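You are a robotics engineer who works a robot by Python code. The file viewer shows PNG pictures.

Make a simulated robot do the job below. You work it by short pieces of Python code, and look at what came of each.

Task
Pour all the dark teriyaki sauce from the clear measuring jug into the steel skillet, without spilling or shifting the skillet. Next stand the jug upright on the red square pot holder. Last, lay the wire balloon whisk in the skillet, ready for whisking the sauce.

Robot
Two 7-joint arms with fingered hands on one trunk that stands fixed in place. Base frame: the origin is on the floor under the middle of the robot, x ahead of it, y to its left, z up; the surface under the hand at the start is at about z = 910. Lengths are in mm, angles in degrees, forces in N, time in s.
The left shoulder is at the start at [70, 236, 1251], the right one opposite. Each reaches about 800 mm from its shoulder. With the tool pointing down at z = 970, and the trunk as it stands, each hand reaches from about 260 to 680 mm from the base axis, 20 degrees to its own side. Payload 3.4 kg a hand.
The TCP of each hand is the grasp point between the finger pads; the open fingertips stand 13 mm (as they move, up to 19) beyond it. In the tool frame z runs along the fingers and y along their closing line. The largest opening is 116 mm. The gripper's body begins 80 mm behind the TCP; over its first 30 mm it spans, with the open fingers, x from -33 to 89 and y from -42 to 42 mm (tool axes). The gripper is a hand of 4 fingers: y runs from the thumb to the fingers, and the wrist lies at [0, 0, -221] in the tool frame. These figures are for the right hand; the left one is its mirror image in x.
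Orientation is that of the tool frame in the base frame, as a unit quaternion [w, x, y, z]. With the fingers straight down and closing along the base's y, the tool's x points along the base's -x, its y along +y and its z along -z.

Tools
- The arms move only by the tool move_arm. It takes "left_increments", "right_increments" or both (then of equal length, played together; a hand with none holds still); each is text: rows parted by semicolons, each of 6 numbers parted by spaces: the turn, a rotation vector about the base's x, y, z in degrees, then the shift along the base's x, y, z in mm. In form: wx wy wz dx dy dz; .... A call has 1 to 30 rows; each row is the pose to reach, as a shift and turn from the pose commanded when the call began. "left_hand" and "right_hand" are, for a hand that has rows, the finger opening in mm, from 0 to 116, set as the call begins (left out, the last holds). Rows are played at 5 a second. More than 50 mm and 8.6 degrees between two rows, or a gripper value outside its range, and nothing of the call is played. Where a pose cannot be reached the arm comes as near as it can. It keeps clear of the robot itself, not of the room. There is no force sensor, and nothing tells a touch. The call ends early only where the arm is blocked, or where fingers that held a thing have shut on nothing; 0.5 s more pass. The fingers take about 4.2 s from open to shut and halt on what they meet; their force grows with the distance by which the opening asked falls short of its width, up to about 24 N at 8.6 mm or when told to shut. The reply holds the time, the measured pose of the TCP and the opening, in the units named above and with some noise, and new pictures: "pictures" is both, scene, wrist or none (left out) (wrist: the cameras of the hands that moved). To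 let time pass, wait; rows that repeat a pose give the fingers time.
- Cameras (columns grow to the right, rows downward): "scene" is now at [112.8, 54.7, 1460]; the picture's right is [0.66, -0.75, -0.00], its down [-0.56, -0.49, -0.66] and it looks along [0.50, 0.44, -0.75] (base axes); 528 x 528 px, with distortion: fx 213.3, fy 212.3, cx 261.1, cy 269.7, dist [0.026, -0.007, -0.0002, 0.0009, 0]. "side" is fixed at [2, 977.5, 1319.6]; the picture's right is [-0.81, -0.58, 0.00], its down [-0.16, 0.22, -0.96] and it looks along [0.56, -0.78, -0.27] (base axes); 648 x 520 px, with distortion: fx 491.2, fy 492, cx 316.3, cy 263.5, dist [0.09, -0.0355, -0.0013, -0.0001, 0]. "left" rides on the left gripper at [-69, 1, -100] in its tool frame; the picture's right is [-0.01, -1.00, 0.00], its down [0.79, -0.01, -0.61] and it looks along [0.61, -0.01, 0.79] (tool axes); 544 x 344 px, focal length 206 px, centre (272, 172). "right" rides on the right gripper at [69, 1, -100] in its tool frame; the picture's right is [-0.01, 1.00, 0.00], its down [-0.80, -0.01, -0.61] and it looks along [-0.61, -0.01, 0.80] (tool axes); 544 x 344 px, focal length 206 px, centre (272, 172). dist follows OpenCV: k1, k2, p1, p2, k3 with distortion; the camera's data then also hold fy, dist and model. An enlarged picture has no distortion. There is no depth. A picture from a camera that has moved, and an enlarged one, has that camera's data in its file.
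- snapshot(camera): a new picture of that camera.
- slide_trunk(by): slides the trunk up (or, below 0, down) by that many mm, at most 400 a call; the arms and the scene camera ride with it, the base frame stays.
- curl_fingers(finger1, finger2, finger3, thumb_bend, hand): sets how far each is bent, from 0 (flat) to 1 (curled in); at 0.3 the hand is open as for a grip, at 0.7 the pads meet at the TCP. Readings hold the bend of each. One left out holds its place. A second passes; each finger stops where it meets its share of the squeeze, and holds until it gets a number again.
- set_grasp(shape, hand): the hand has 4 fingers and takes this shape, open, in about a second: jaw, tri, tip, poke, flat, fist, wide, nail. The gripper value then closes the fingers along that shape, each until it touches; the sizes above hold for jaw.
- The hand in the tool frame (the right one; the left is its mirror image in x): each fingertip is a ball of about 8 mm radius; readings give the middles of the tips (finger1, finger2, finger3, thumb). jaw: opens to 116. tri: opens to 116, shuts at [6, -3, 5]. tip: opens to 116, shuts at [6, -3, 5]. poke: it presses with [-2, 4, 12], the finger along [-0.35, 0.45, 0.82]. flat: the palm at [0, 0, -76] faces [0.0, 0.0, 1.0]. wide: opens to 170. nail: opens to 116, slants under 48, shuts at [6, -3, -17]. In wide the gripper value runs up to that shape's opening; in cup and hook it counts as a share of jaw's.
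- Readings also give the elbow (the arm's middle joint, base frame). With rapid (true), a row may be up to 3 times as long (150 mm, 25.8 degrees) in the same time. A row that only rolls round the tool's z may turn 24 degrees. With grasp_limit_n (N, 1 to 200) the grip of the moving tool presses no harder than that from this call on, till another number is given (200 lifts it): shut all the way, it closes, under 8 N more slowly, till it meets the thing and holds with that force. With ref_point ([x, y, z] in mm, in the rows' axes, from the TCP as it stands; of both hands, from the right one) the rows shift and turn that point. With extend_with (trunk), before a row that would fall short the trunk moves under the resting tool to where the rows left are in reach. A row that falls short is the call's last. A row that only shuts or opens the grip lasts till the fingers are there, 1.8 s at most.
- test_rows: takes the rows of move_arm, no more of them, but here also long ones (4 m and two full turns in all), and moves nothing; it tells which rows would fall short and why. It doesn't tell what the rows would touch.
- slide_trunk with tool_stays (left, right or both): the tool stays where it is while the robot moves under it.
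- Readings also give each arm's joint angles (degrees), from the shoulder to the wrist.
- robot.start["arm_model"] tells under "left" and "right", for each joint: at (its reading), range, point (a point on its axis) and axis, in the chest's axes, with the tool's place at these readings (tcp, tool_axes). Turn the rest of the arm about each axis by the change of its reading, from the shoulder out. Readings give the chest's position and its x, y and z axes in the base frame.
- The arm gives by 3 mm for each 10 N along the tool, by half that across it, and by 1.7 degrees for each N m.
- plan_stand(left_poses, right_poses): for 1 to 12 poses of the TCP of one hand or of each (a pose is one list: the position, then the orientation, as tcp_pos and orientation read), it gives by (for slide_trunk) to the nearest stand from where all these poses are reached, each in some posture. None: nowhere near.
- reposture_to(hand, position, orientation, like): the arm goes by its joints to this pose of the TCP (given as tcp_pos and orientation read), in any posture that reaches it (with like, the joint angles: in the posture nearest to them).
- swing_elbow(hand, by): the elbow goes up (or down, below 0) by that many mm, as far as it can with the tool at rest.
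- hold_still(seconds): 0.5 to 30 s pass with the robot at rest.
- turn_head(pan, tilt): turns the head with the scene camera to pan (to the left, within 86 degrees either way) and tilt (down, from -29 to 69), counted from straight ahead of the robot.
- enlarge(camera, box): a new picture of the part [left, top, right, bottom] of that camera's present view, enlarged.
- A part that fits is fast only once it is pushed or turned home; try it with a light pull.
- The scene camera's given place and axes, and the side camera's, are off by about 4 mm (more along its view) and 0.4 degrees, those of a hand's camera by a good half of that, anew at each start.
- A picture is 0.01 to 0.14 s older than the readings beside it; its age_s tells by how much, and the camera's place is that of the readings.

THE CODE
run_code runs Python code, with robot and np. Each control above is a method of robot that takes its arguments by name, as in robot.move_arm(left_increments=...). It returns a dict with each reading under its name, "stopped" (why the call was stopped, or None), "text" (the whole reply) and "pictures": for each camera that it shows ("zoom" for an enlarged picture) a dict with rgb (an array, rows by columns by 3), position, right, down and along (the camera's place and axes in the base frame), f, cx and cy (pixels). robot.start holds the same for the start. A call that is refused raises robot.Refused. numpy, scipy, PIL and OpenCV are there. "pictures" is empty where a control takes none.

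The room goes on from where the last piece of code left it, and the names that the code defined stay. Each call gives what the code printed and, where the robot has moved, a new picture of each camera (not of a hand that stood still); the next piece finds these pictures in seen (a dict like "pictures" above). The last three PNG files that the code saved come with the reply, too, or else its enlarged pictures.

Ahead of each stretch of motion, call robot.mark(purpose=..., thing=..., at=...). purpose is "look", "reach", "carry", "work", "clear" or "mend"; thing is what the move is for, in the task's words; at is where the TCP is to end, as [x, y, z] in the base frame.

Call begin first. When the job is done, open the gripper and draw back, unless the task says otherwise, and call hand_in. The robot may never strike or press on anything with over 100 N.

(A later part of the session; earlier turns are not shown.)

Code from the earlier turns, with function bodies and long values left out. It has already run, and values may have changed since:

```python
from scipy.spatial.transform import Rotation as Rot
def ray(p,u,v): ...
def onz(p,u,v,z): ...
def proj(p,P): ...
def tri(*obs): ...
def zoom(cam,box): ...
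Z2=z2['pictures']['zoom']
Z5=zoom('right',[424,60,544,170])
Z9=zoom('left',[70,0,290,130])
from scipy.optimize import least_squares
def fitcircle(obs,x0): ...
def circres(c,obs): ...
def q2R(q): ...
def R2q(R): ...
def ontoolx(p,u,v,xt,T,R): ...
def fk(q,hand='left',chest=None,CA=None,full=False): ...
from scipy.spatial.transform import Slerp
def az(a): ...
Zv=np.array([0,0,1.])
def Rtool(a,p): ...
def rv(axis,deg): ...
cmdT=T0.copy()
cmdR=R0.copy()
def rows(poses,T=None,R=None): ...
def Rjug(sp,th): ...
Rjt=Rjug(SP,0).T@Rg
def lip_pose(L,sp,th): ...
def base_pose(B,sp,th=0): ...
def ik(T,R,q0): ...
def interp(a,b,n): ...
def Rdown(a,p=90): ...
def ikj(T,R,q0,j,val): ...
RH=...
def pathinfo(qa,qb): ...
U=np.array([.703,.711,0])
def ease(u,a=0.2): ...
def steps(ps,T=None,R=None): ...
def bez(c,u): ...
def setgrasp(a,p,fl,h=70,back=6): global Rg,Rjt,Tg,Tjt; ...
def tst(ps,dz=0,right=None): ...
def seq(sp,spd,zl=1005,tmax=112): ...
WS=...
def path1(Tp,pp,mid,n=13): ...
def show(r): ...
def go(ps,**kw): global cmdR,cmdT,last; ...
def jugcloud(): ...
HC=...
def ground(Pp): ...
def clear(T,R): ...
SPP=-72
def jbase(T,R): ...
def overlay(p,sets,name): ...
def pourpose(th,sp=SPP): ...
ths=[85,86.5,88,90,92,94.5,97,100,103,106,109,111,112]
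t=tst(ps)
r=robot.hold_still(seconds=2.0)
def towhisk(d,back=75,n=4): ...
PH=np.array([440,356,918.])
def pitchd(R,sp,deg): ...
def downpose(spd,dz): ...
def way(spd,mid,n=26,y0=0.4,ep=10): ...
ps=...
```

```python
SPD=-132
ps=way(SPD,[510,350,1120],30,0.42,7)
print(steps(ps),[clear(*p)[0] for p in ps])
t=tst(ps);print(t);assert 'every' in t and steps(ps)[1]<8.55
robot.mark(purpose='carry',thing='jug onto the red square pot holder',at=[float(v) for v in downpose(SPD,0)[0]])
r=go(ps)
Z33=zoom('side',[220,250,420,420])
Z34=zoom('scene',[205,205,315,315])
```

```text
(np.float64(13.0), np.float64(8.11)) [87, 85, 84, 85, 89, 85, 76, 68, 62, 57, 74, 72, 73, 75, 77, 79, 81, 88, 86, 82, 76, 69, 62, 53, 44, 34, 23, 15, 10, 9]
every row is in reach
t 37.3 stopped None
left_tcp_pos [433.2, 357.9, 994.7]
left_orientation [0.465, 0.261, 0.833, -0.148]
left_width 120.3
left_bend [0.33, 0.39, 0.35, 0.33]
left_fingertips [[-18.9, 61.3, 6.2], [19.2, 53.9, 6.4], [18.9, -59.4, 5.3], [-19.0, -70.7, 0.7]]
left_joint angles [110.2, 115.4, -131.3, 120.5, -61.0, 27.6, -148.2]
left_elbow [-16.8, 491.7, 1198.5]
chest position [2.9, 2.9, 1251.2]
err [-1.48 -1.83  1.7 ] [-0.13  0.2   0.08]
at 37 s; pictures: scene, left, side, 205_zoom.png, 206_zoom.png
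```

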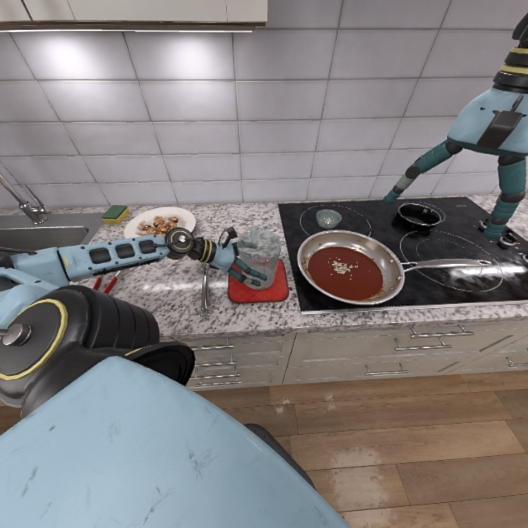

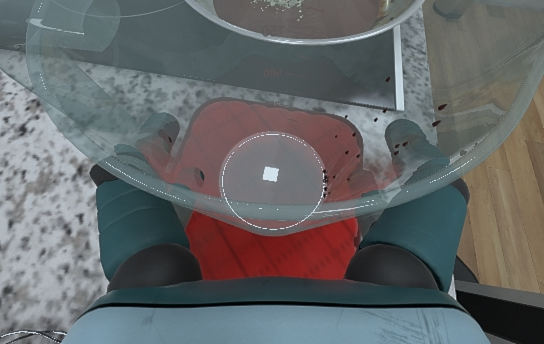

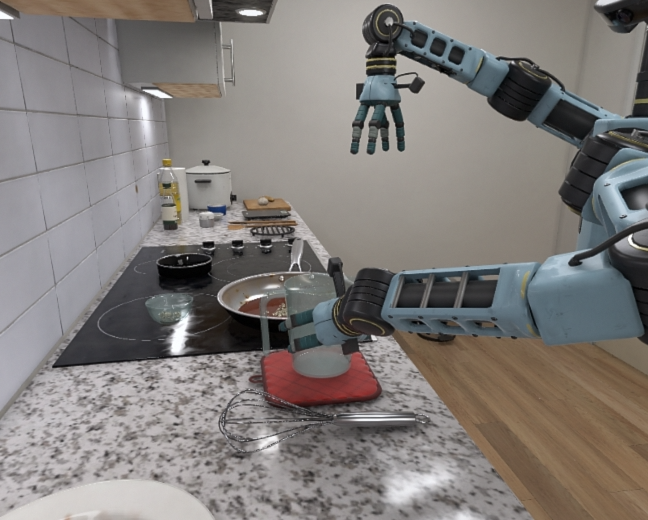

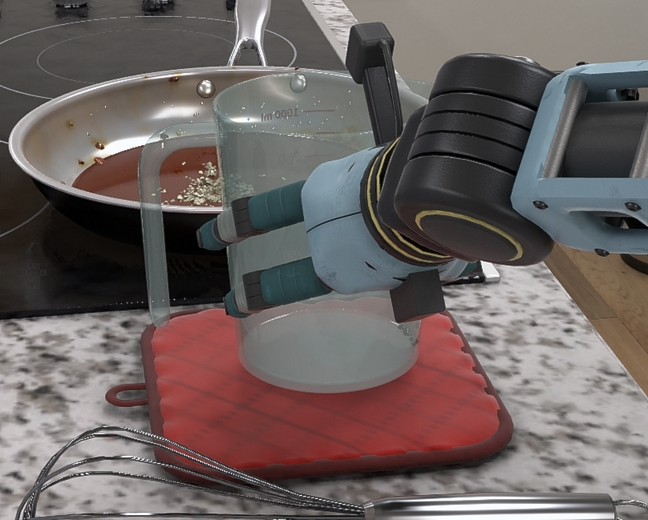

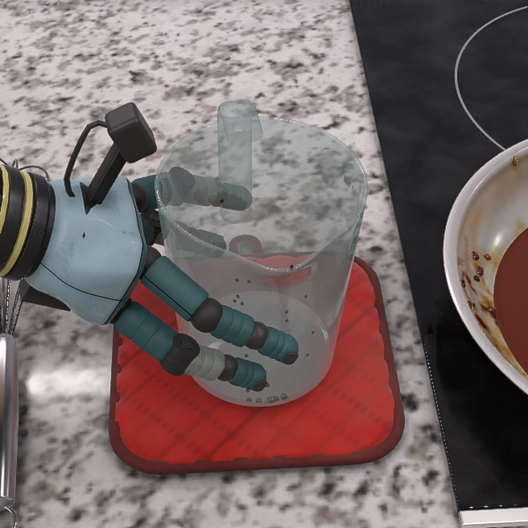

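```python
Td,Rd=base_pose(PH+Zv*(-0.5),SPD);Rd=pitchd(Rd,SPD,0.3)
a=(cmdT.copy(),cmdR.copy());sl=Slerp([0,1],Rot.from_matrix([a[1],Rd]))
ps=[(a[0]+(Td-a[0])*u,sl(u).as_matrix()) for u in (0.25,0.55,0.75,0.9,1.0)]
r=go(ps)
Z35=zoom('side',[220,250,420,420])
Z36=zoom('scene',[205,205,315,315])
```

```text
t 38.8 stopped None
left_tcp_pos [432.0, 359.8, 983.2]
left_orientation [0.477, 0.26, 0.826, -0.147]
left_width 120.3
left_bend [0.33, 0.38, 0.35, 0.33]
left_fingertips [[-18.9, 61.3, 6.2], [19.2, 53.9, 6.4], [18.9, -59.4, 5.3], [-19.0, -70.7, 0.7]]
left_joint angles [113.4, 116.0, -136.2, 118.9, -57.7, 26.3, -154.1]
left_elbow [-15.5, 488.6, 1190.4]
chest position [1.9, 2.2, 1250.9]
err [-2.68  0.07  2.7 ] [ 0.12 -0.35  0.23]
at 39 s; pictures: scene, left, side, 209_zoom.png, 210_zoom.png
```

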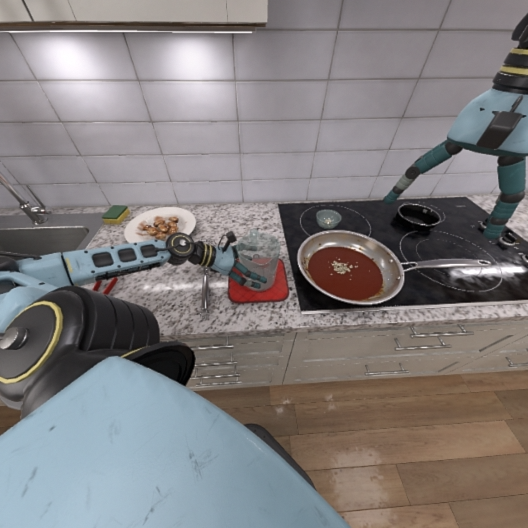

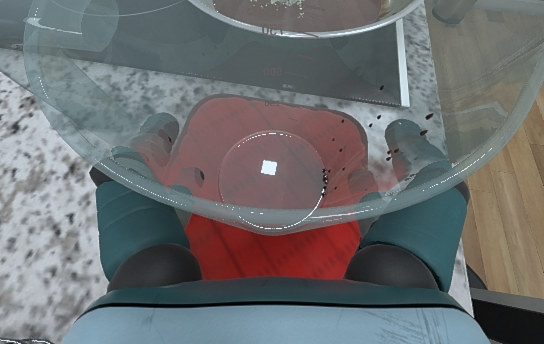

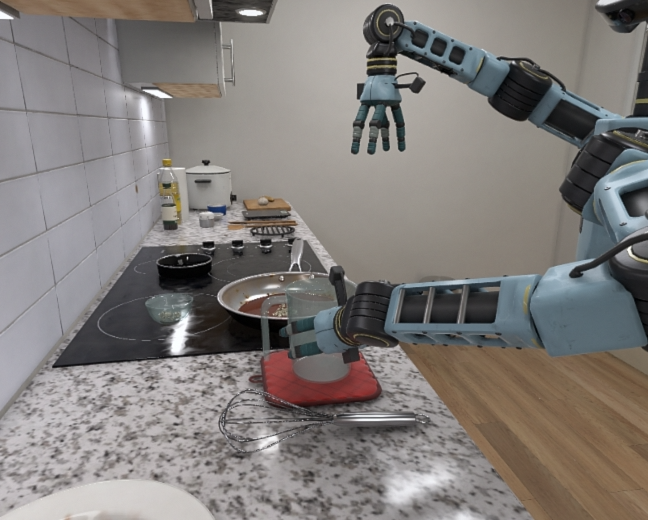

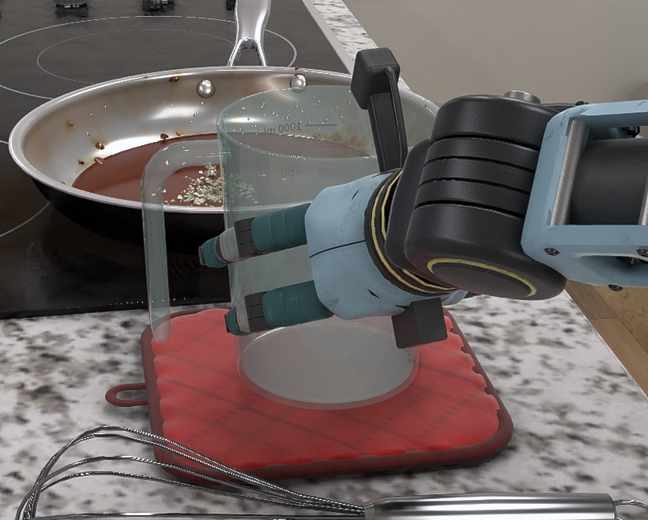

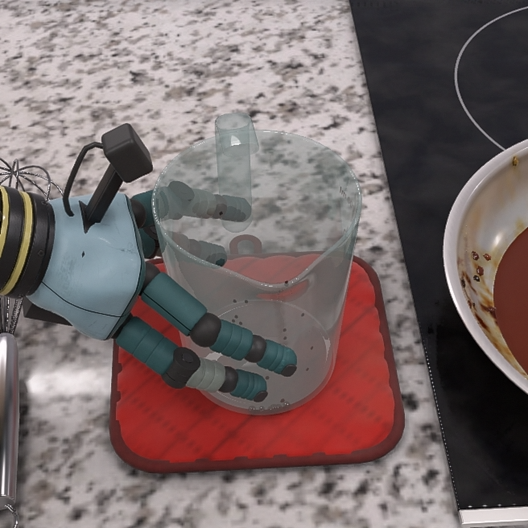

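```python
Wb=np.array([249.4,392.4,919.5]);Wn=np.array([328.6,480.4,934.5]);wd=(Wn-Wb)/np.linalg.norm(Wn-Wb)
WA=np.degrees(np.arctan2(wd[1],wd[0]));WSL=np.degrees(np.arcsin(wd[2]));print(WA,WSL)
Wg=Wb+72*wd;Rw=Rtool(WA,90-WSL)
Twp=Wg-62*Rw[:,2]
a0=(cmdT.copy(),cmdR.copy())
ha=SPD+97
a1=(a0[0]-68*az(ha)+Zv*26,Rtool(ha,38))
sl=Slerp([0,1],Rot.from_matrix([a0[1],a1[1]]))
ps1=[a0]*3+[(a0[0]+(a1[0]-a0[0])*u,sl(float(u)**2).as_matrix()) for u in ease(np.linspace(0,1,6)[1:],0.35)]
sl=Slerp([0,1],Rot.from_matrix([a1[1],Rw]))
ps2=[(bez([a1[0],[315,440,1020],Twp],u),sl(float(u)).as_matrix()) for u in ease(np.linspace(0,1,16)[1:],0.15)]
def jugclear(T,R):
    H=HC@R.T+T;d=np.linalg.norm(H[:,:2]-PH[:2],axis=1)-60
    return round(np.hypot(np.maximum(d,0),np.maximum(H[:,2]-1066,0)).min())
print(steps(ps1+ps2),[jugclear(*p) for p in ps2])
t=tst(ps1+ps2+[(Wg,Rw)]+WS[2:]);print(t);assert 'every' in t and steps(ps1+ps2)[1]<8.55
robot.mark(purpose='clear',thing='jug',at=[float(v) for v in a1[0]])
r=go(ps1,left_hand=136)
assert not r['stopped']
robot.mark(purpose='reach',thing='wire balloon whisk',at=[float(v) for v in Wg-5*Rw[:,2]])
r=go(ps2,left_hand=50)
Z37=zoom('side',[200,290,460,480])
Z38=zoom('left',[150,0,400,250])
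```

```text
48.012787504183336 7.220780171002992
(np.float64(22.4), np.float64(7.24)) [34, 33, 31, 29, 26, 23, 20, 18, 16, 16, 18, 20, 24, 27, 28]
every row is in reach
t 41.9 stopped None
left_tcp_pos [376.2, 397.2, 1008.5]
left_orientation [0.418, 0.271, 0.857, -0.13]
left_width 135.9
left_bend [0.19, 0.2, 0.2, 0.31]
left_fingertips [[-19.5, 75.8, -0.7], [18.9, 75.2, -1.2], [19.4, -75.9, -1.0], [-19.6, -76.5, -1.8]]
left_joint angles [103.1, 126.7, -118.1, 124.0, -64.8, 41.6, -146.7]
left_elbow [-66.5, 471.7, 1204.7]
chest position [2.1, 2.8, 1252.8]
err [-2.77 -1.53  2.  ] [ 0.21 -0.07  0.01]
t 45.3 stopped None
left_tcp_pos [290.4, 438.5, 991.6]
left_orientation [0.056, -0.406, 0.912, 0.027]
left_width 49.6
left_bend [0.53, 0.53, 0.53, 0.53]
left_fingertips [[-19.8, 33.8, 4.8], [18.5, 32.3, 5.5], [19.1, -33.0, 4.3], [-19.0, -32.4, 4.5]]
left_joint angles [76.3, 115.3, -87.8, 135.9, -100.3, 76.4, -19.3]
left_elbow [-17.7, 495.6, 1273.8]
chest position [3.5, 2.8, 1251.2]
err [-1.57 -1.2   1.54] [ 0.07  0.23 -0.  ]
at 45 s; pictures: scene, left, side, 215_zoom.png, 216_zoom.png
```

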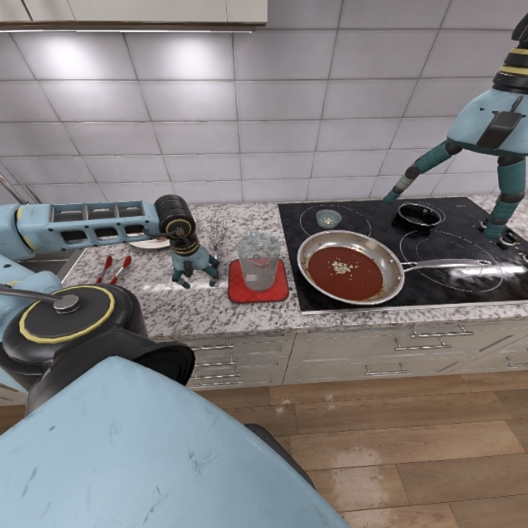

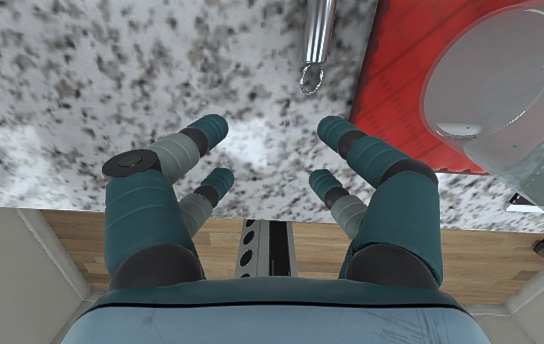

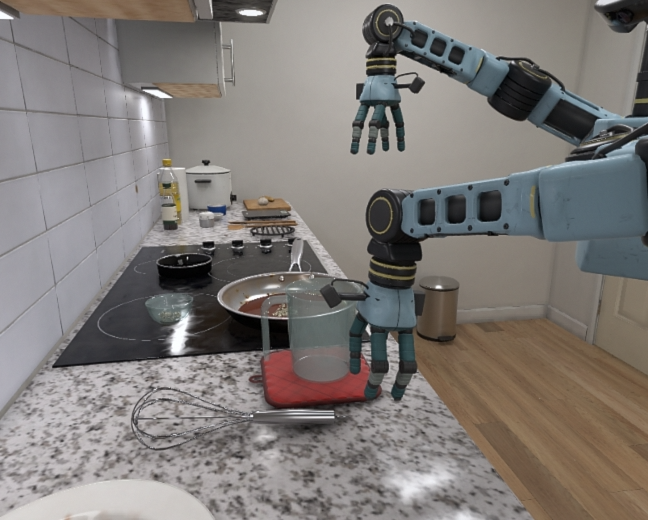

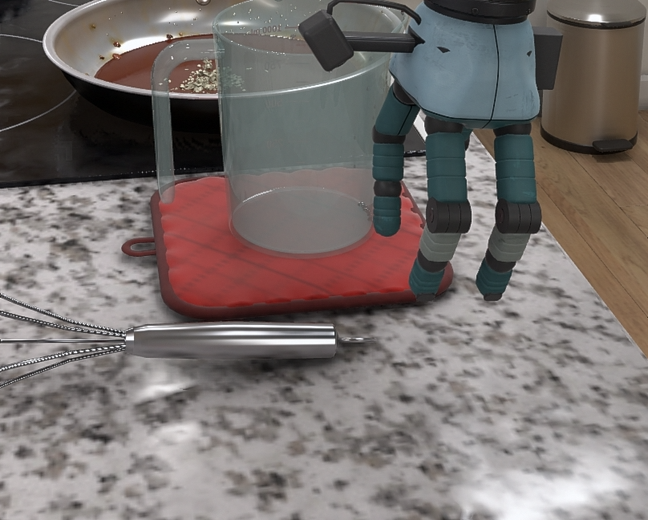

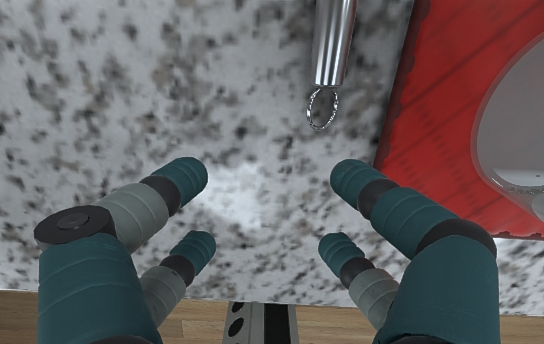

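```python
S45=seen
Z39=zoom('side',[115,350,365,490])
Z40=zoom('scene',[165,190,285,310])
Z41=zoom('left',[240,0,400,110])
```

```text
at 45 s; pictures: 218_zoom.png, 219_zoom.png, 220_zoom.png
```

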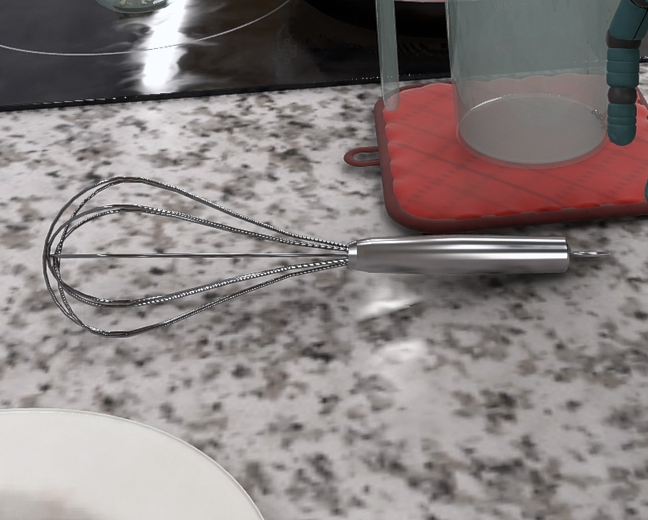

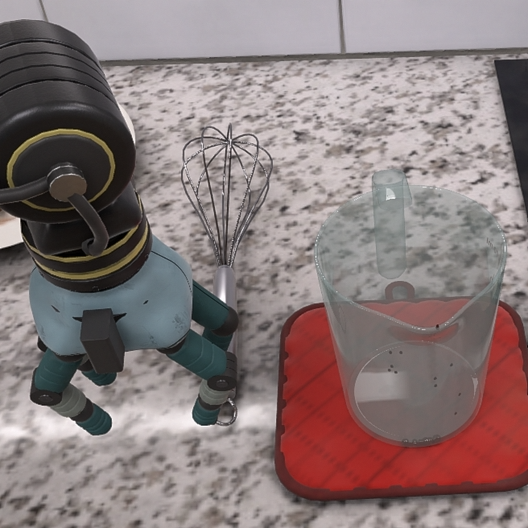

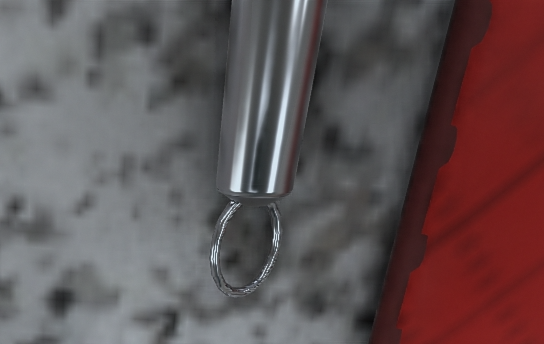

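```python
n_,e=tri((Z39,349,256),(Z40,224,267));print('neck',n_,e)
b_,e=tri((Z39,569,255),(Z41,255,194));print('butt',b_,e)
t_,e=tri((Z39,50,256),(Z40,228,133));print('tip',t_,e)
print('ring',tri((Z39,590,254),(Z41,246,247),(Z40,226,412)))
print('butt by hand cam',onz(Z41,255,194,919.5),'width',np.linalg.norm(onz(Z41,217,190,919.5)-onz(Z41,293,193,919.5)))
p2=onz(Z41,280,2,925.5);print(p2,np.linalg.norm(onz(Z41,232,2,925.5)-onz(Z41,327,2,925.5)))
for a,b in ((b_,n_),(n_,t_),(onz(Z41,255,194,919.5),p2)):
    d=b-a;print(np.linalg.norm(d),np.degrees(np.arctan2(d[1],d[0])),np.degrees(np.arcsin(d[2]/np.linalg.norm(d))))
Z42=zoom('side',[115,350,365,490])
print(np.abs(Z42['rgb'].astype(float)-Z39['rgb']).mean())
```

```text
neck [424.58 542.93 933.27] [1.0, 1.0]
butt [347.36 452.63 916.54] [1.3, 1.3]
tip [527.15 652.54 954.27] [1.6, 1.6]
ring (array([337.83, 443.03, 913.41]), [1.9, 2.3, 3.2])
butt by hand cam [348.1  453.75 919.5 ] width 18.870420588290344
[372.28 480.48 925.5 ] 20.07650118307324
119.97821000909006 49.4658561950871 8.013123141788412
151.57716850134983 46.899141795977535 7.963654388966131
36.53489509306814 47.85975389179961 9.452306499252657
0.7989187638493194
at 45 s; pictures: 221_zoom.png
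```

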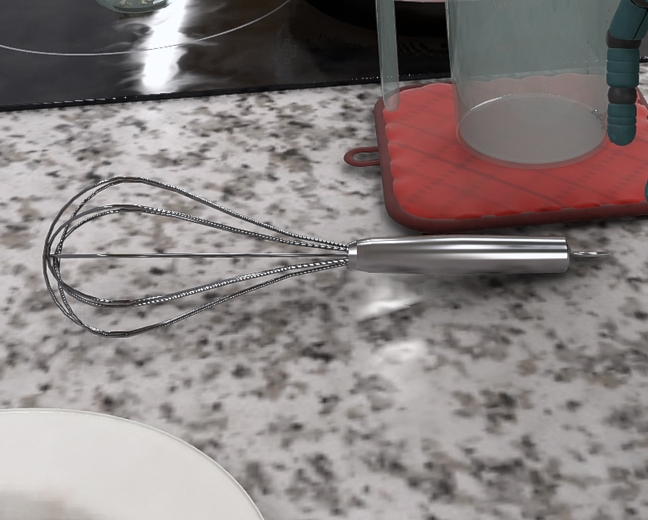

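```python
Wb=np.array([348,453.7,919.5]);WA,WSL=47.8,7.8
wd=az(WA)*np.cos(np.radians(WSL))+Zv*np.sin(np.radians(WSL))
Wg=Wb+72*wd;Rw=Rtool(WA,90-WSL)
Tw=Wg-5.5*Rw[:,2]+np.array([1.8,1.0,-1.6])
a=(cmdT.copy(),cmdR.copy());sl=Slerp([0,1],Rot.from_matrix([a[1],Rw]))
ps=[(bez([a[0],Tw-72*Rw[:,2]-25*wd,Tw-55*Rw[:,2],Tw],u),sl(float(u)).as_matrix()) for u in ease(np.linspace(0,1,12)[1:],0.3)]
print(steps(ps),[p[0].round() for p in ps])
t=tst(ps);print(t);assert 'every' in t
robot.mark(purpose='reach',thing='wire balloon whisk',at=[float(v) for v in Tw])
r=go(ps,left_hand=42)
Z43=zoom('side',[115,300,365,490])
Z44=zoom('left',[150,0,400,250])
```

```text
(np.float64(24.2), np.float64(0.08)) [array([297., 442., 991.]), array([310., 449., 992.]), array([330., 460., 994.]), array([351., 472., 993.]), array([367., 482., 989.]), array([379., 491., 982.]), array([388., 498., 972.]), array([393., 503., 958.]), array([396., 505., 945.]), array([397., 507., 936.]), array([397., 507., 933.])]
every row is in reach
t 48.0 stopped None
left_tcp_pos [394.9, 506.0, 934.3]
left_orientation [0.061, -0.407, 0.911, 0.029]
left_width 43.0
left_bend [0.56, 0.56, 0.55, 0.55]
left_fingertips [[-19.0, 29.6, 4.2], [19.0, 29.7, 4.5], [18.5, -29.5, 5.2], [-18.6, -29.5, 3.7]]
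left_joint angles [70.3, 93.0, -87.9, 104.2, -100.9, 68.9, -27.8]
left_elbow [83.1, 510.1, 1249.1]
chest position [3.5, 2.9, 1251.8]
err [-2.32 -0.99  1.18] [0.08 0.17 0.36]
at 48 s; pictures: scene, left, side, 224_zoom.png, 225_zoom.png
```

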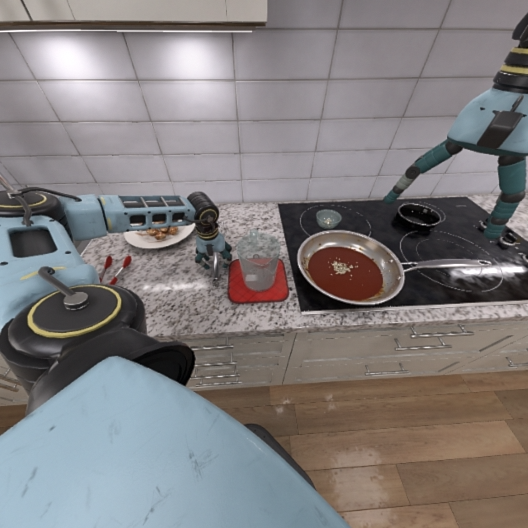

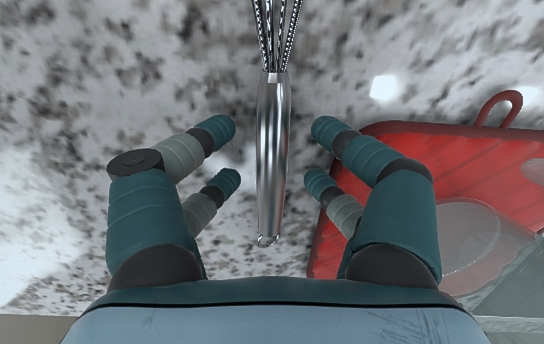

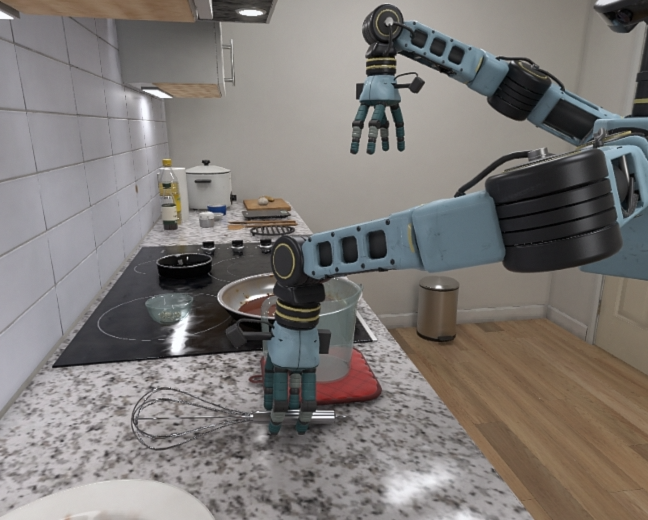

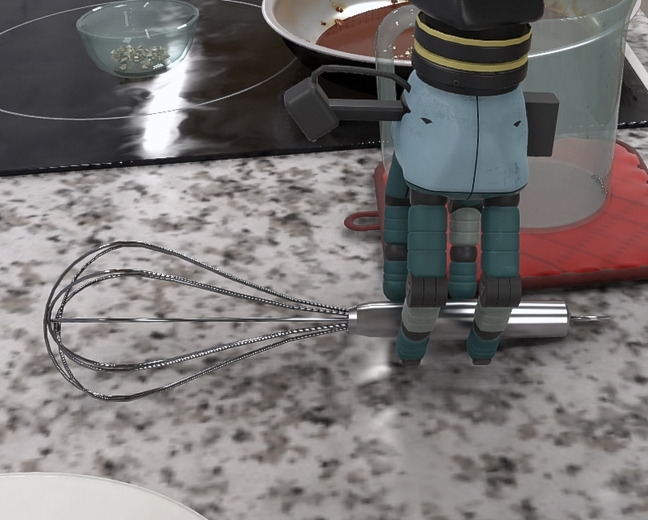

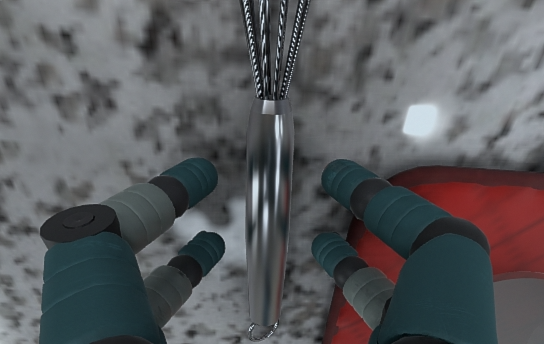

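```python
Tw=Tw+2.5*Rw[:,2]
r=go([(Tw,Rw)]*5,left_hand=0)
Z45=zoom('left',[150,0,400,250])
Z46=zoom('scene',[285,205,425,325])
Z47=zoom('right',[190,40,430,230])
```

```text
t 49.5 stopped None
left_tcp_pos [394.9, 506.7, 932.4]
left_orientation [0.061, -0.406, 0.911, 0.031]
left_width 16.4
left_bend [0.65, 0.64, 0.65, 0.65]
left_fingertips [[-18.7, 15.9, 3.1], [19.7, 16.8, 3.6], [18.8, -16.0, 4.3], [-19.4, -15.3, 3.4]]
left_joint angles [70.1, 92.9, -88.1, 104.0, -101.0, 68.6, -27.8]
left_elbow [82.0, 511.8, 1247.2]
chest position [3.4, 2.8, 1251.7]
err [-2.54 -0.54  1.76] [0.3  0.27 0.27]
at 50 s; pictures: scene, left, side, 228_zoom.png, 229_zoom.png, 230_zoom.png
```

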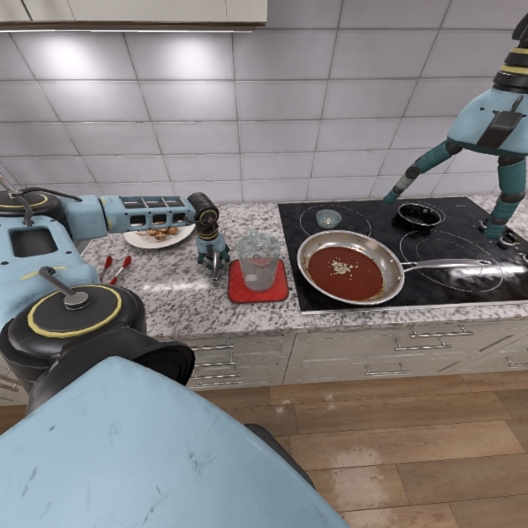

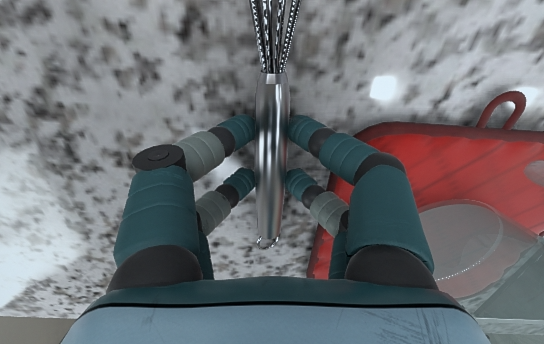

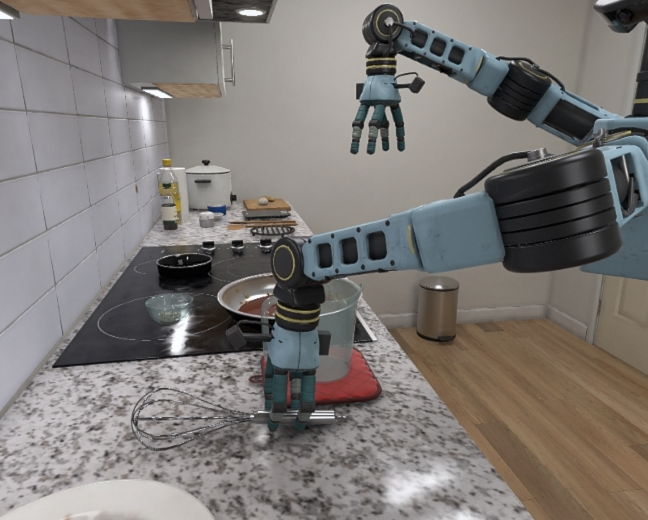

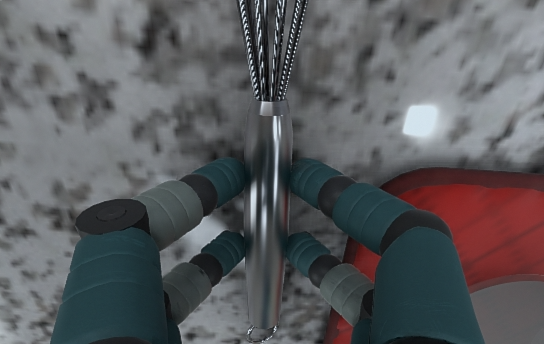

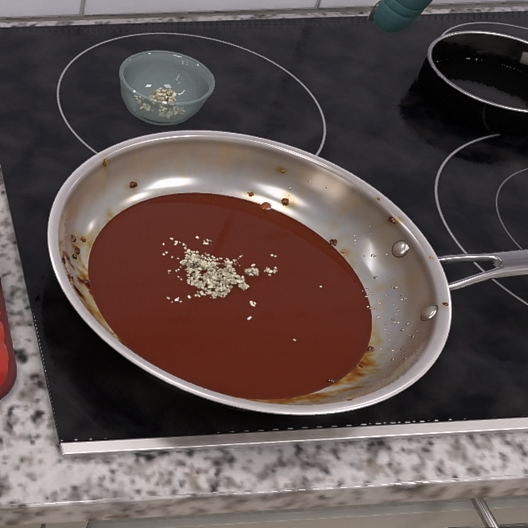

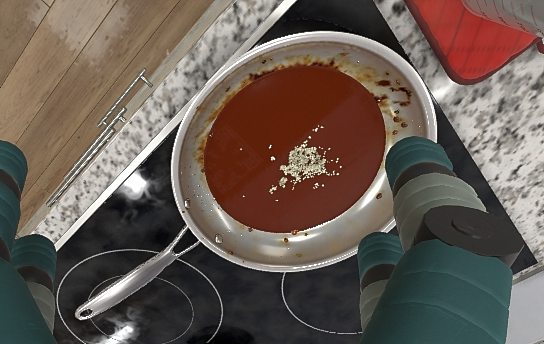

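```python
sauceC=(Z46,[(89,265),(110,220),(150,198),(200,193),(260,205),(320,235),(360,280),(372,325),(355,368),(310,395)])
sauceR=(Z47,[(204,165),(220,112),(260,77),(310,65),(355,80),(385,130),(365,190),(325,222),(280,232),(230,212)])
print('sauce',fitcircle([sauceC,sauceR],[655,163,920,112])[0])
rimC=(Z46,[(48,235),(200,130),(452,305),(300,414),(100,336)])
rimR=(Z47,[(171,170),(320,31),(437,125),(285,271),(210,80),(210,248)])
print('rim',fitcircle([rimC,rimR],[655,163,964,159])[0])
for so,ro in ((sauceC,rimC),(sauceR,rimR)):
    o=least_squares(lambda x:circres([x[0],x[1],964,x[2]],[ro])+circres([x[0],x[1],x[3],x[4]],[so]),[655,163,159,920,112],diff_step=1e-4);print(o.x)
C=np.array([656,163,0.]);AW=-22
def place(dz,slope=-5):
    d=az(AW)*np.cos(np.radians(slope))+Zv*np.sin(np.radians(slope));R=Rtool(AW,90-slope)
    g=C-156*az(AW)+Zv*(973.7+dz)+42*d
    return g-3*R[:,2]+np.array([2.2,0.6,-1.5]),R
tt=np.linspace(0,2*np.pi,12,endpoint=False)
WC=np.vstack([np.c_[np.full(12,72.-s_),r_*np.cos(tt),3+r_*np.sin(tt)] for s_,r_ in ((-22,6),(0,10),(30,10),(60,10),(90,10),(120,8),(160,19),(200,35),(231,42),(255,33),(271,8))])
def jd(Pp):
    d=np.linalg.norm(Pp[:,:2]-[438,356],axis=1)-62
    h=np.linalg.norm(Pp[:,:2]-[494,418],axis=1)-22
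    return round(np.hypot(np.maximum(np.minimum(d,h),0),np.maximum(Pp[:,2]-1066,0)).min())
a=(cmdT.copy(),cmdR.copy());E=place(14)
ps=[]
for u in ease(np.linspace(0,1,25)[1:],0.25):
    v=ease(np.clip((u-0.1)/0.8,0,1),0.3)
    ps.append((bez([a[0],a[0]+[0,5,130],[480,560,1160],[640,400,1120],E[0]+[15,25,70],E[0]],u),Rtool(WA+(AW-WA)*v,90-WSL+(5+WSL)*u*u)))
for T,R in ps:
    W=WC@R.T+T;H=HC@R.T+T
    print(T.round(),'jug',jd(W),jd(H),'ground',round((W[:,2]-ground(W)).min()),'wall',round(1037-(W@U).max()),'right',round(np.linalg.norm(H[:,None]-RH[None],axis=2).min()))
print(steps(ps),tst(ps+[place(0)]))
```

```text
sauce [660.66 160.79 911.33 121.32]
rim [660.92 161.83 956.67 162.86]
[652.62 157.82 160.87 918.74 120.09]
[656.42 163.81 159.14 919.04 117.85]
[397. 507. 934.] jug 61 16 ground -9 wall 198 right 348
[398. 508. 943.] jug 61 17 ground 0 wall 198 right 346
[399. 509. 957.] jug 61 18 ground 14 wall 196 right 344
[402. 510. 977.] jug 60 19 ground 33 wall 193 right 341
[ 408.  512. 1000.] jug 58 22 ground 57 wall 187 right 338
[ 419.  513. 1026.] jug 54 21 ground 82 wall 179 right 336
[ 434.  512. 1051.] jug 47 9 ground 106 wall 169 right 334
[ 452.  506. 1070.] jug 39 0 ground 125 wall 161 right 330
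[ 472.  496. 1085.] jug 31 11 ground 138 wall 157 right 320
[ 492.  481. 1096.] jug 25 22 ground 147 wall 158 right 308
[ 512.  462. 1102.] jug 22 32 ground 151 wall 166 right 292
[ 530.  438. 1103.] jug 20 36 ground 151 wall 180 right 273
[ 546.  411. 1100.] jug 17 40 ground 146 wall 198 right 249
[ 559.  382. 1094.] jug 11 40 ground 137 wall 223 right 220
[ 567.  350. 1084.] jug 3 37 ground 86 wall 253 right 190
[ 572.  319. 1072.] jug 0 49 ground 68 wall 286 right 159
[ 573.  288. 1058.] jug 0 67 ground 72 wall 318 right 130
[ 570.  260. 1041.] jug 11 71 ground 63 wall 348 right 102
[ 565.  238. 1025.] jug 26 72 ground 46 wall 370 right 79
[ 560.  223. 1011.] jug 38 72 ground 29 wall 384 right 66
[ 557.  214. 1000.] jug 45 72 ground 15 wall 393 right 61
[554. 209. 992.] jug 49 72 ground 6 wall 398 right 62
[553. 207. 987.] jug 50 72 ground 0 wall 401 right 63
[553. 206. 986.] jug 51 72 ground -2 wall 401 right 63
(np.float64(34.3), np.float64(6.97)) every row is in reach
at 50 s; pictures: scene, side
```

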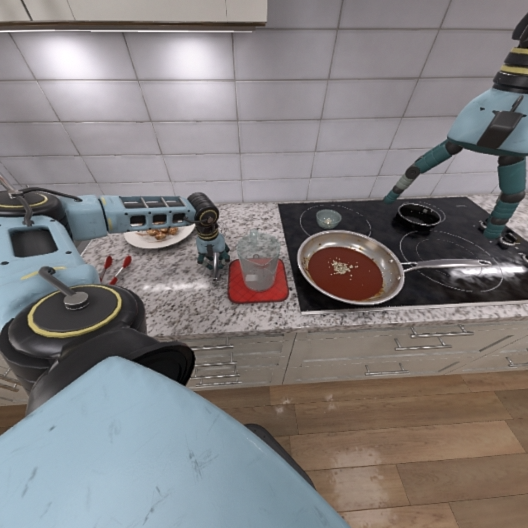

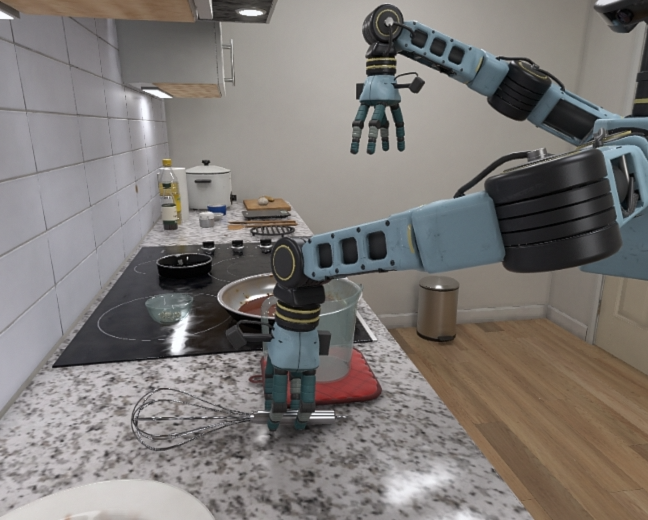

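```python
HC2=HC.copy();HC2[:12,1]=np.sign(HC2[:12,1])*np.where(HC2[:12,2]>0,26,np.where(HC2[:12,2]>-50,58,42))
ps=[]
for u in ease(np.linspace(0,1,27)[1:],0.25):
    v=ease(np.clip((u-0.12)/0.8,0,1),0.3)
    ps.append((bez([a[0],a[0]+[0,5,150],[470,560,1185],[650,370,1170],E[0]+[20,25,110],E[0]],u),Rtool(WA+(AW-WA)*v,90-WSL+(5+WSL)*u)))
cl=[]
for T,R in ps:
    W=WC@R.T+T;H=HC2@R.T+T
    cl.append((jd(W),jd(H),round(np.linalg.norm(H[:,None]-RH[None],axis=2).min()),round(1460-H[:,2].max())))
cl=np.array(cl);print(cl.T)
t=tst(ps+[place(0)]);print(steps(ps),t)
assert 'every' in t and cl.min()>=25
robot.mark(purpose='carry',thing='wire balloon whisk into the skillet',at=[float(v) for v in place(0)[0]])
r=go(ps)
Z48=zoom('side',[190,210,390,370])
Z49=zoom('scene',[275,195,425,325])
Z50=zoom('right',[230,20,430,200])
```

```text
[[ 60  61  61  60  59  56  50  41  37  41  47  52  55  55  51  43  33  23
   14  24  34  42  47  49  51  51]
 [ 27  28  28  29  30  31  42  51  46  46  53  61  64  64  62  66  64  64
   68  76  80  79  80  80  80  81]
 [348 347 344 342 341 340 340 337 329 319 306 290 269 247 222 195 165 137
  110  91  73  62  59  60  62  63]
 [272 263 249 230 206 180 153 129 109  94  83  76  73  74  80  88  99 114
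  132 152 171 188 202 212 219 221]]
(np.float64(31.4), np.float64(6.43)) every row is in reach
Traceback (most recent call last):
  File "code41", line 13, in <module>
    assert 'every' in t and cl.min()>=25
           ^^^^^^^^^^^^^^^^^^^^^^^^^^^^^
AssertionError
at 50 s; pictures: scene, side
```

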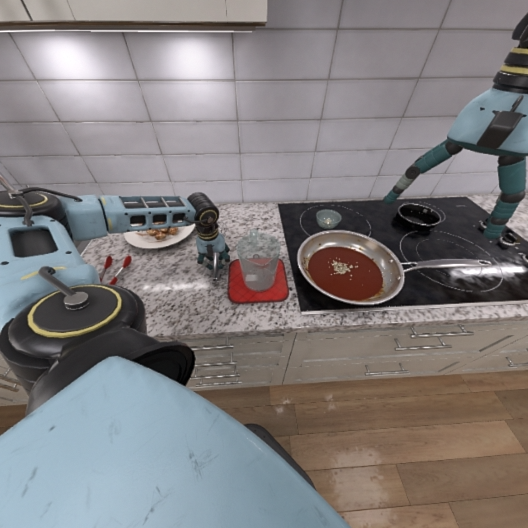

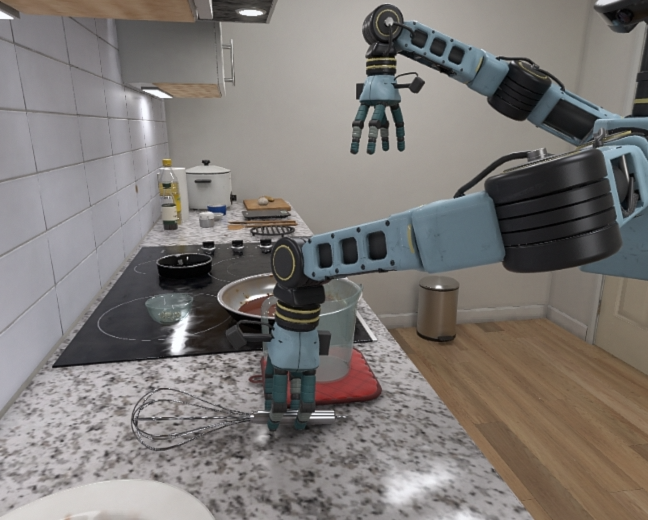

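```python
ps=[]
for u in ease(np.linspace(0,1,27)[1:],0.25):
    v=ease(np.clip((u-0.15)/0.85,0,1),0.2)
    ps.append((bez([a[0],a[0]+[0,5,150],[470,560,1180],[655,350,1175],E[0]+[28,12,120],E[0]],u),Rtool(WA+(AW-WA)*v,90-WSL+(5+WSL)*u)))
cl=[]
for T,R in ps:
    W=WC@R.T+T;H=HC2@R.T+T
    cl.append((jd(W),jd(H),round(np.linalg.norm(H[:,None]-RH[None],axis=2).min()),round(1460-H[:,2].max())))
cl=np.array(cl);print(cl.min(0))
t=tst(ps+[place(0)]);print(steps(ps),t)
assert 'every' in t and cl.min()>=25
robot.mark(purpose='carry',thing='wire balloon whisk into the skillet',at=[float(v) for v in place(0)[0]])
r=go(ps)
Z48=zoom('side',[190,210,390,370])
Z49=zoom('scene',[275,195,425,325])
Z50=zoom('right',[230,20,430,200])
```

```text
[31 27 58 71]
(np.float64(31.5), np.float64(5.3)) every row is in reach
t 55.2 stopped None
left_tcp_pos [551.1, 204.7, 987.6]
left_orientation [-0.041, 0.19, 0.981, 0.011]
left_width 17.6
left_bend [0.66, 0.65, 0.66, 0.65]
left_fingertips [[-18.9, 14.3, 4.1], [19.6, 15.8, 4.1], [19.0, -14.0, 4.1], [-19.1, -14.3, 2.7]]
left_joint angles [80.2, 33.9, -82.1, 73.3, -97.3, 94.5, -73.0]
left_elbow [310.9, 366.9, 1218.1]
chest position [4.1, 1.4, 1252.1]
err [-1.5  -1.57  2.07] [ 0.26 -0.26  0.06]
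at 55 s; pictures: scene, left, side, 238_zoom.png, 239_zoom.png, 240_zoom.png
```

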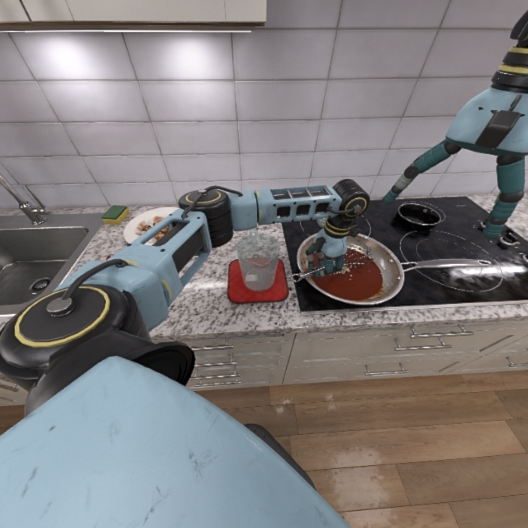

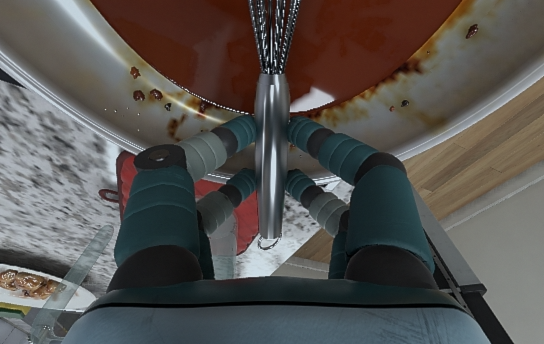

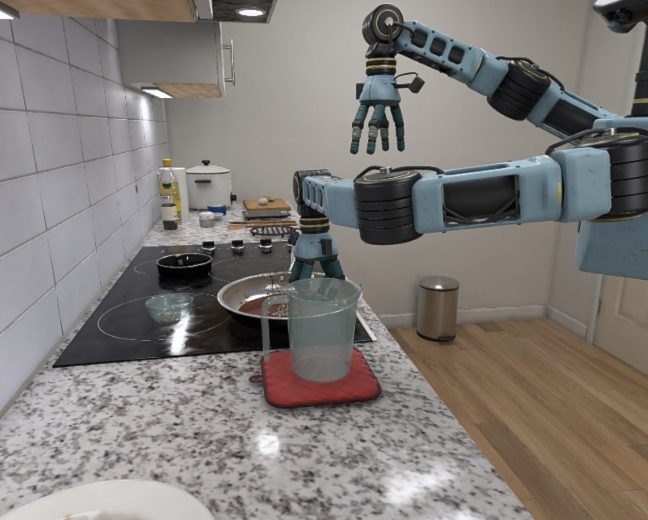

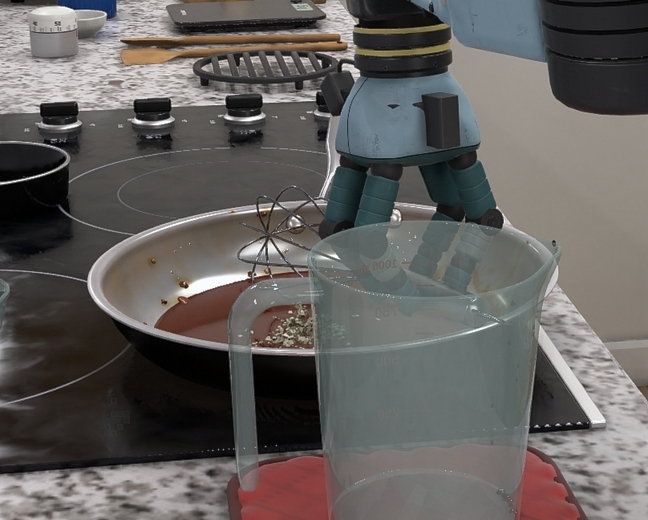

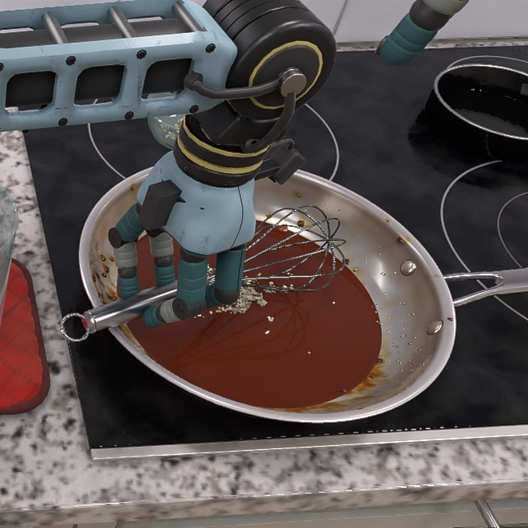

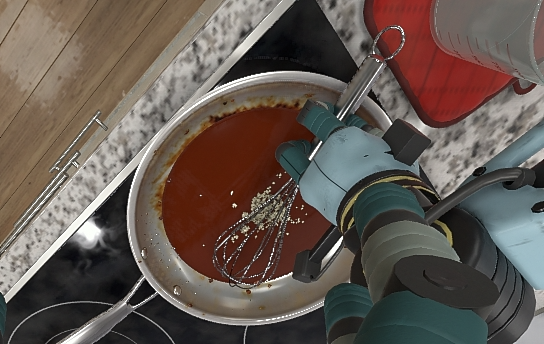

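```python
L6=seen['left']
print('tip',tri((Z48,268,235),(Z49,329,245),(Z50,233,280)))
print('ring',tri((Z49,74,326),(Z50,388,43),(L6,269,241)))
print('butt',tri((Z49,88,322),(Z50,378,58),(L6,270,235)))
Tn=np.array(last['left_tcp_pos']);Rn=q2R(last['left_orientation'])
print('model',[Tn+Rn@[72-s_,0,3] for s_ in (271,-12,0)])
rimL=(L6,[(0,57),(60,111),(120,145),(400,152),(460,118),(543,45)])
for z in (958,961,964,967):
    print(z,[np.linalg.norm(onz(L6,*u,z)[:2]-C[:2]).round(1) for u in rimL[1]])
Z51=zoom('left',[0,20,240,172]);Z52=zoom('left',[304,20,544,200])
```

```text
tip (array([735.09, 130.82, 961.58]), [2.7, 8.7, 6.9])
ring (array([472.43, 237.85, 988.94]), [3.3, 2.0, 3.0])
butt (array([482.99, 232.22, 989.92]), [4.0, 2.2, 3.5])
model [array([734.84, 130.83, 967.78]), array([473.22, 236.04, 991.72]), array([484.31, 231.58, 990.7 ])]
958 [np.float64(163.3), np.float64(168.8), np.float64(166.8), np.float64(159.0), np.float64(157.7), np.float64(151.3)]
961 [np.float64(159.8), np.float64(165.3), np.float64(163.4), np.float64(155.8), np.float64(154.5), np.float64(147.9)]
964 [np.float64(156.2), np.float64(161.8), np.float64(160.1), np.float64(152.7), np.float64(151.2), np.float64(144.6)]
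967 [np.float64(152.7), np.float64(158.2), np.float64(156.7), np.float64(149.5), np.float64(147.9), np.float64(141.2)]
at 55 s; pictures: 242_zoom.png, 243_zoom.png
```

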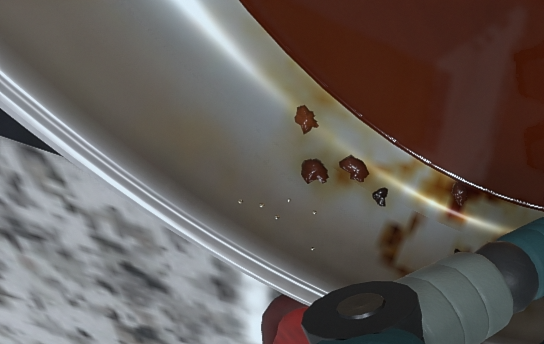

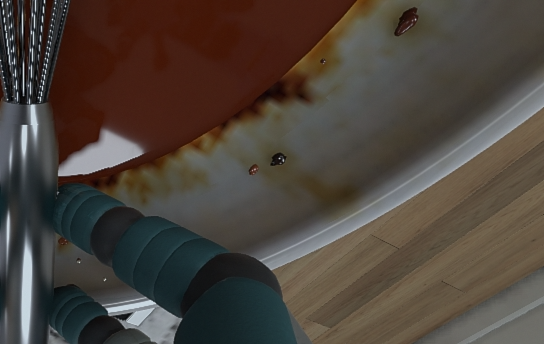

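```python
rl=[(Z51,[(0,100),(62,156),(140,215),(200,255),(270,293)]),(Z52,[(155,313),(275,272),(340,242),(420,195),(480,153),(543,102)])]
sl_=[(Z51,[(240,0),(280,51),(330,100),(390,143),(460,180),(540,211)]),(Z52,[(100,184),(160,162),(220,130),(280,85),(325,42),(357,0)])]
for z in (960,962,964,966):
    o=least_squares(lambda x:circres([x[0],x[1],z,x[2]],rl)+circres([x[0],x[1],x[3],x[4]],sl_),[655,163,159,920,118],diff_step=1e-4);print(z,o.x,np.abs(o.fun).max().round(1))
print('rim both hands',fitcircle(rl+[rimR],[655,163,964,159])[0])
print('sauce both hands',fitcircle(sl_+[sauceR],[655,163,920,118])[0])
```

```text
960 [647.66 166.22 162.72 960.52  91.19] 4.4
962 [647.25 166.41 160.05 962.57  89.66] 4.4
964 [646.89 166.57 157.43 964.23  88.4 ] 4.4
966 [646.4  166.81 154.71 966.7   86.56] 4.4
rim both hands [651.74 164.68 966.71 157.06]
sauce both hands [654.01 162.98 925.69 116.77]
at 55 s; pictures: none, as the robot has not moved
```

```python
a=(cmdT.copy(),cmdR.copy())
ps=[(a[0]-Zv*d,a[1]) for d in (3,7,10.5,12.8,14.2)]
r=go(ps)
Z53=zoom('side',[220,240,380,350])
Z54=zoom('scene',[285,215,405,315])
Z55=zoom('right',[270,20,430,180])
```

```text
t 56.5 stopped None
left_tcp_pos [550.7, 204.5, 977.8]
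left_orientation [-0.041, 0.19, 0.981, 0.011]
left_width 17.7
left_bend [0.66, 0.65, 0.66, 0.65]
left_fingertips [[-18.9, 14.3, 4.1], [19.6, 15.8, 4.1], [19.0, -14.0, 4.1], [-19.1, -14.3, 2.7]]
left_joint angles [79.3, 33.3, -82.5, 72.3, -97.8, 93.4, -73.3]
left_elbow [311.6, 362.8, 1210.4]
chest position [3.2, 0.5, 1252.6]
err [-1.9  -1.77  6.47] [ 0.26 -0.26  0.06]
at 57 s; pictures: scene, left, side, 245_zoom.png, 246_zoom.png, 247_zoom.png
```

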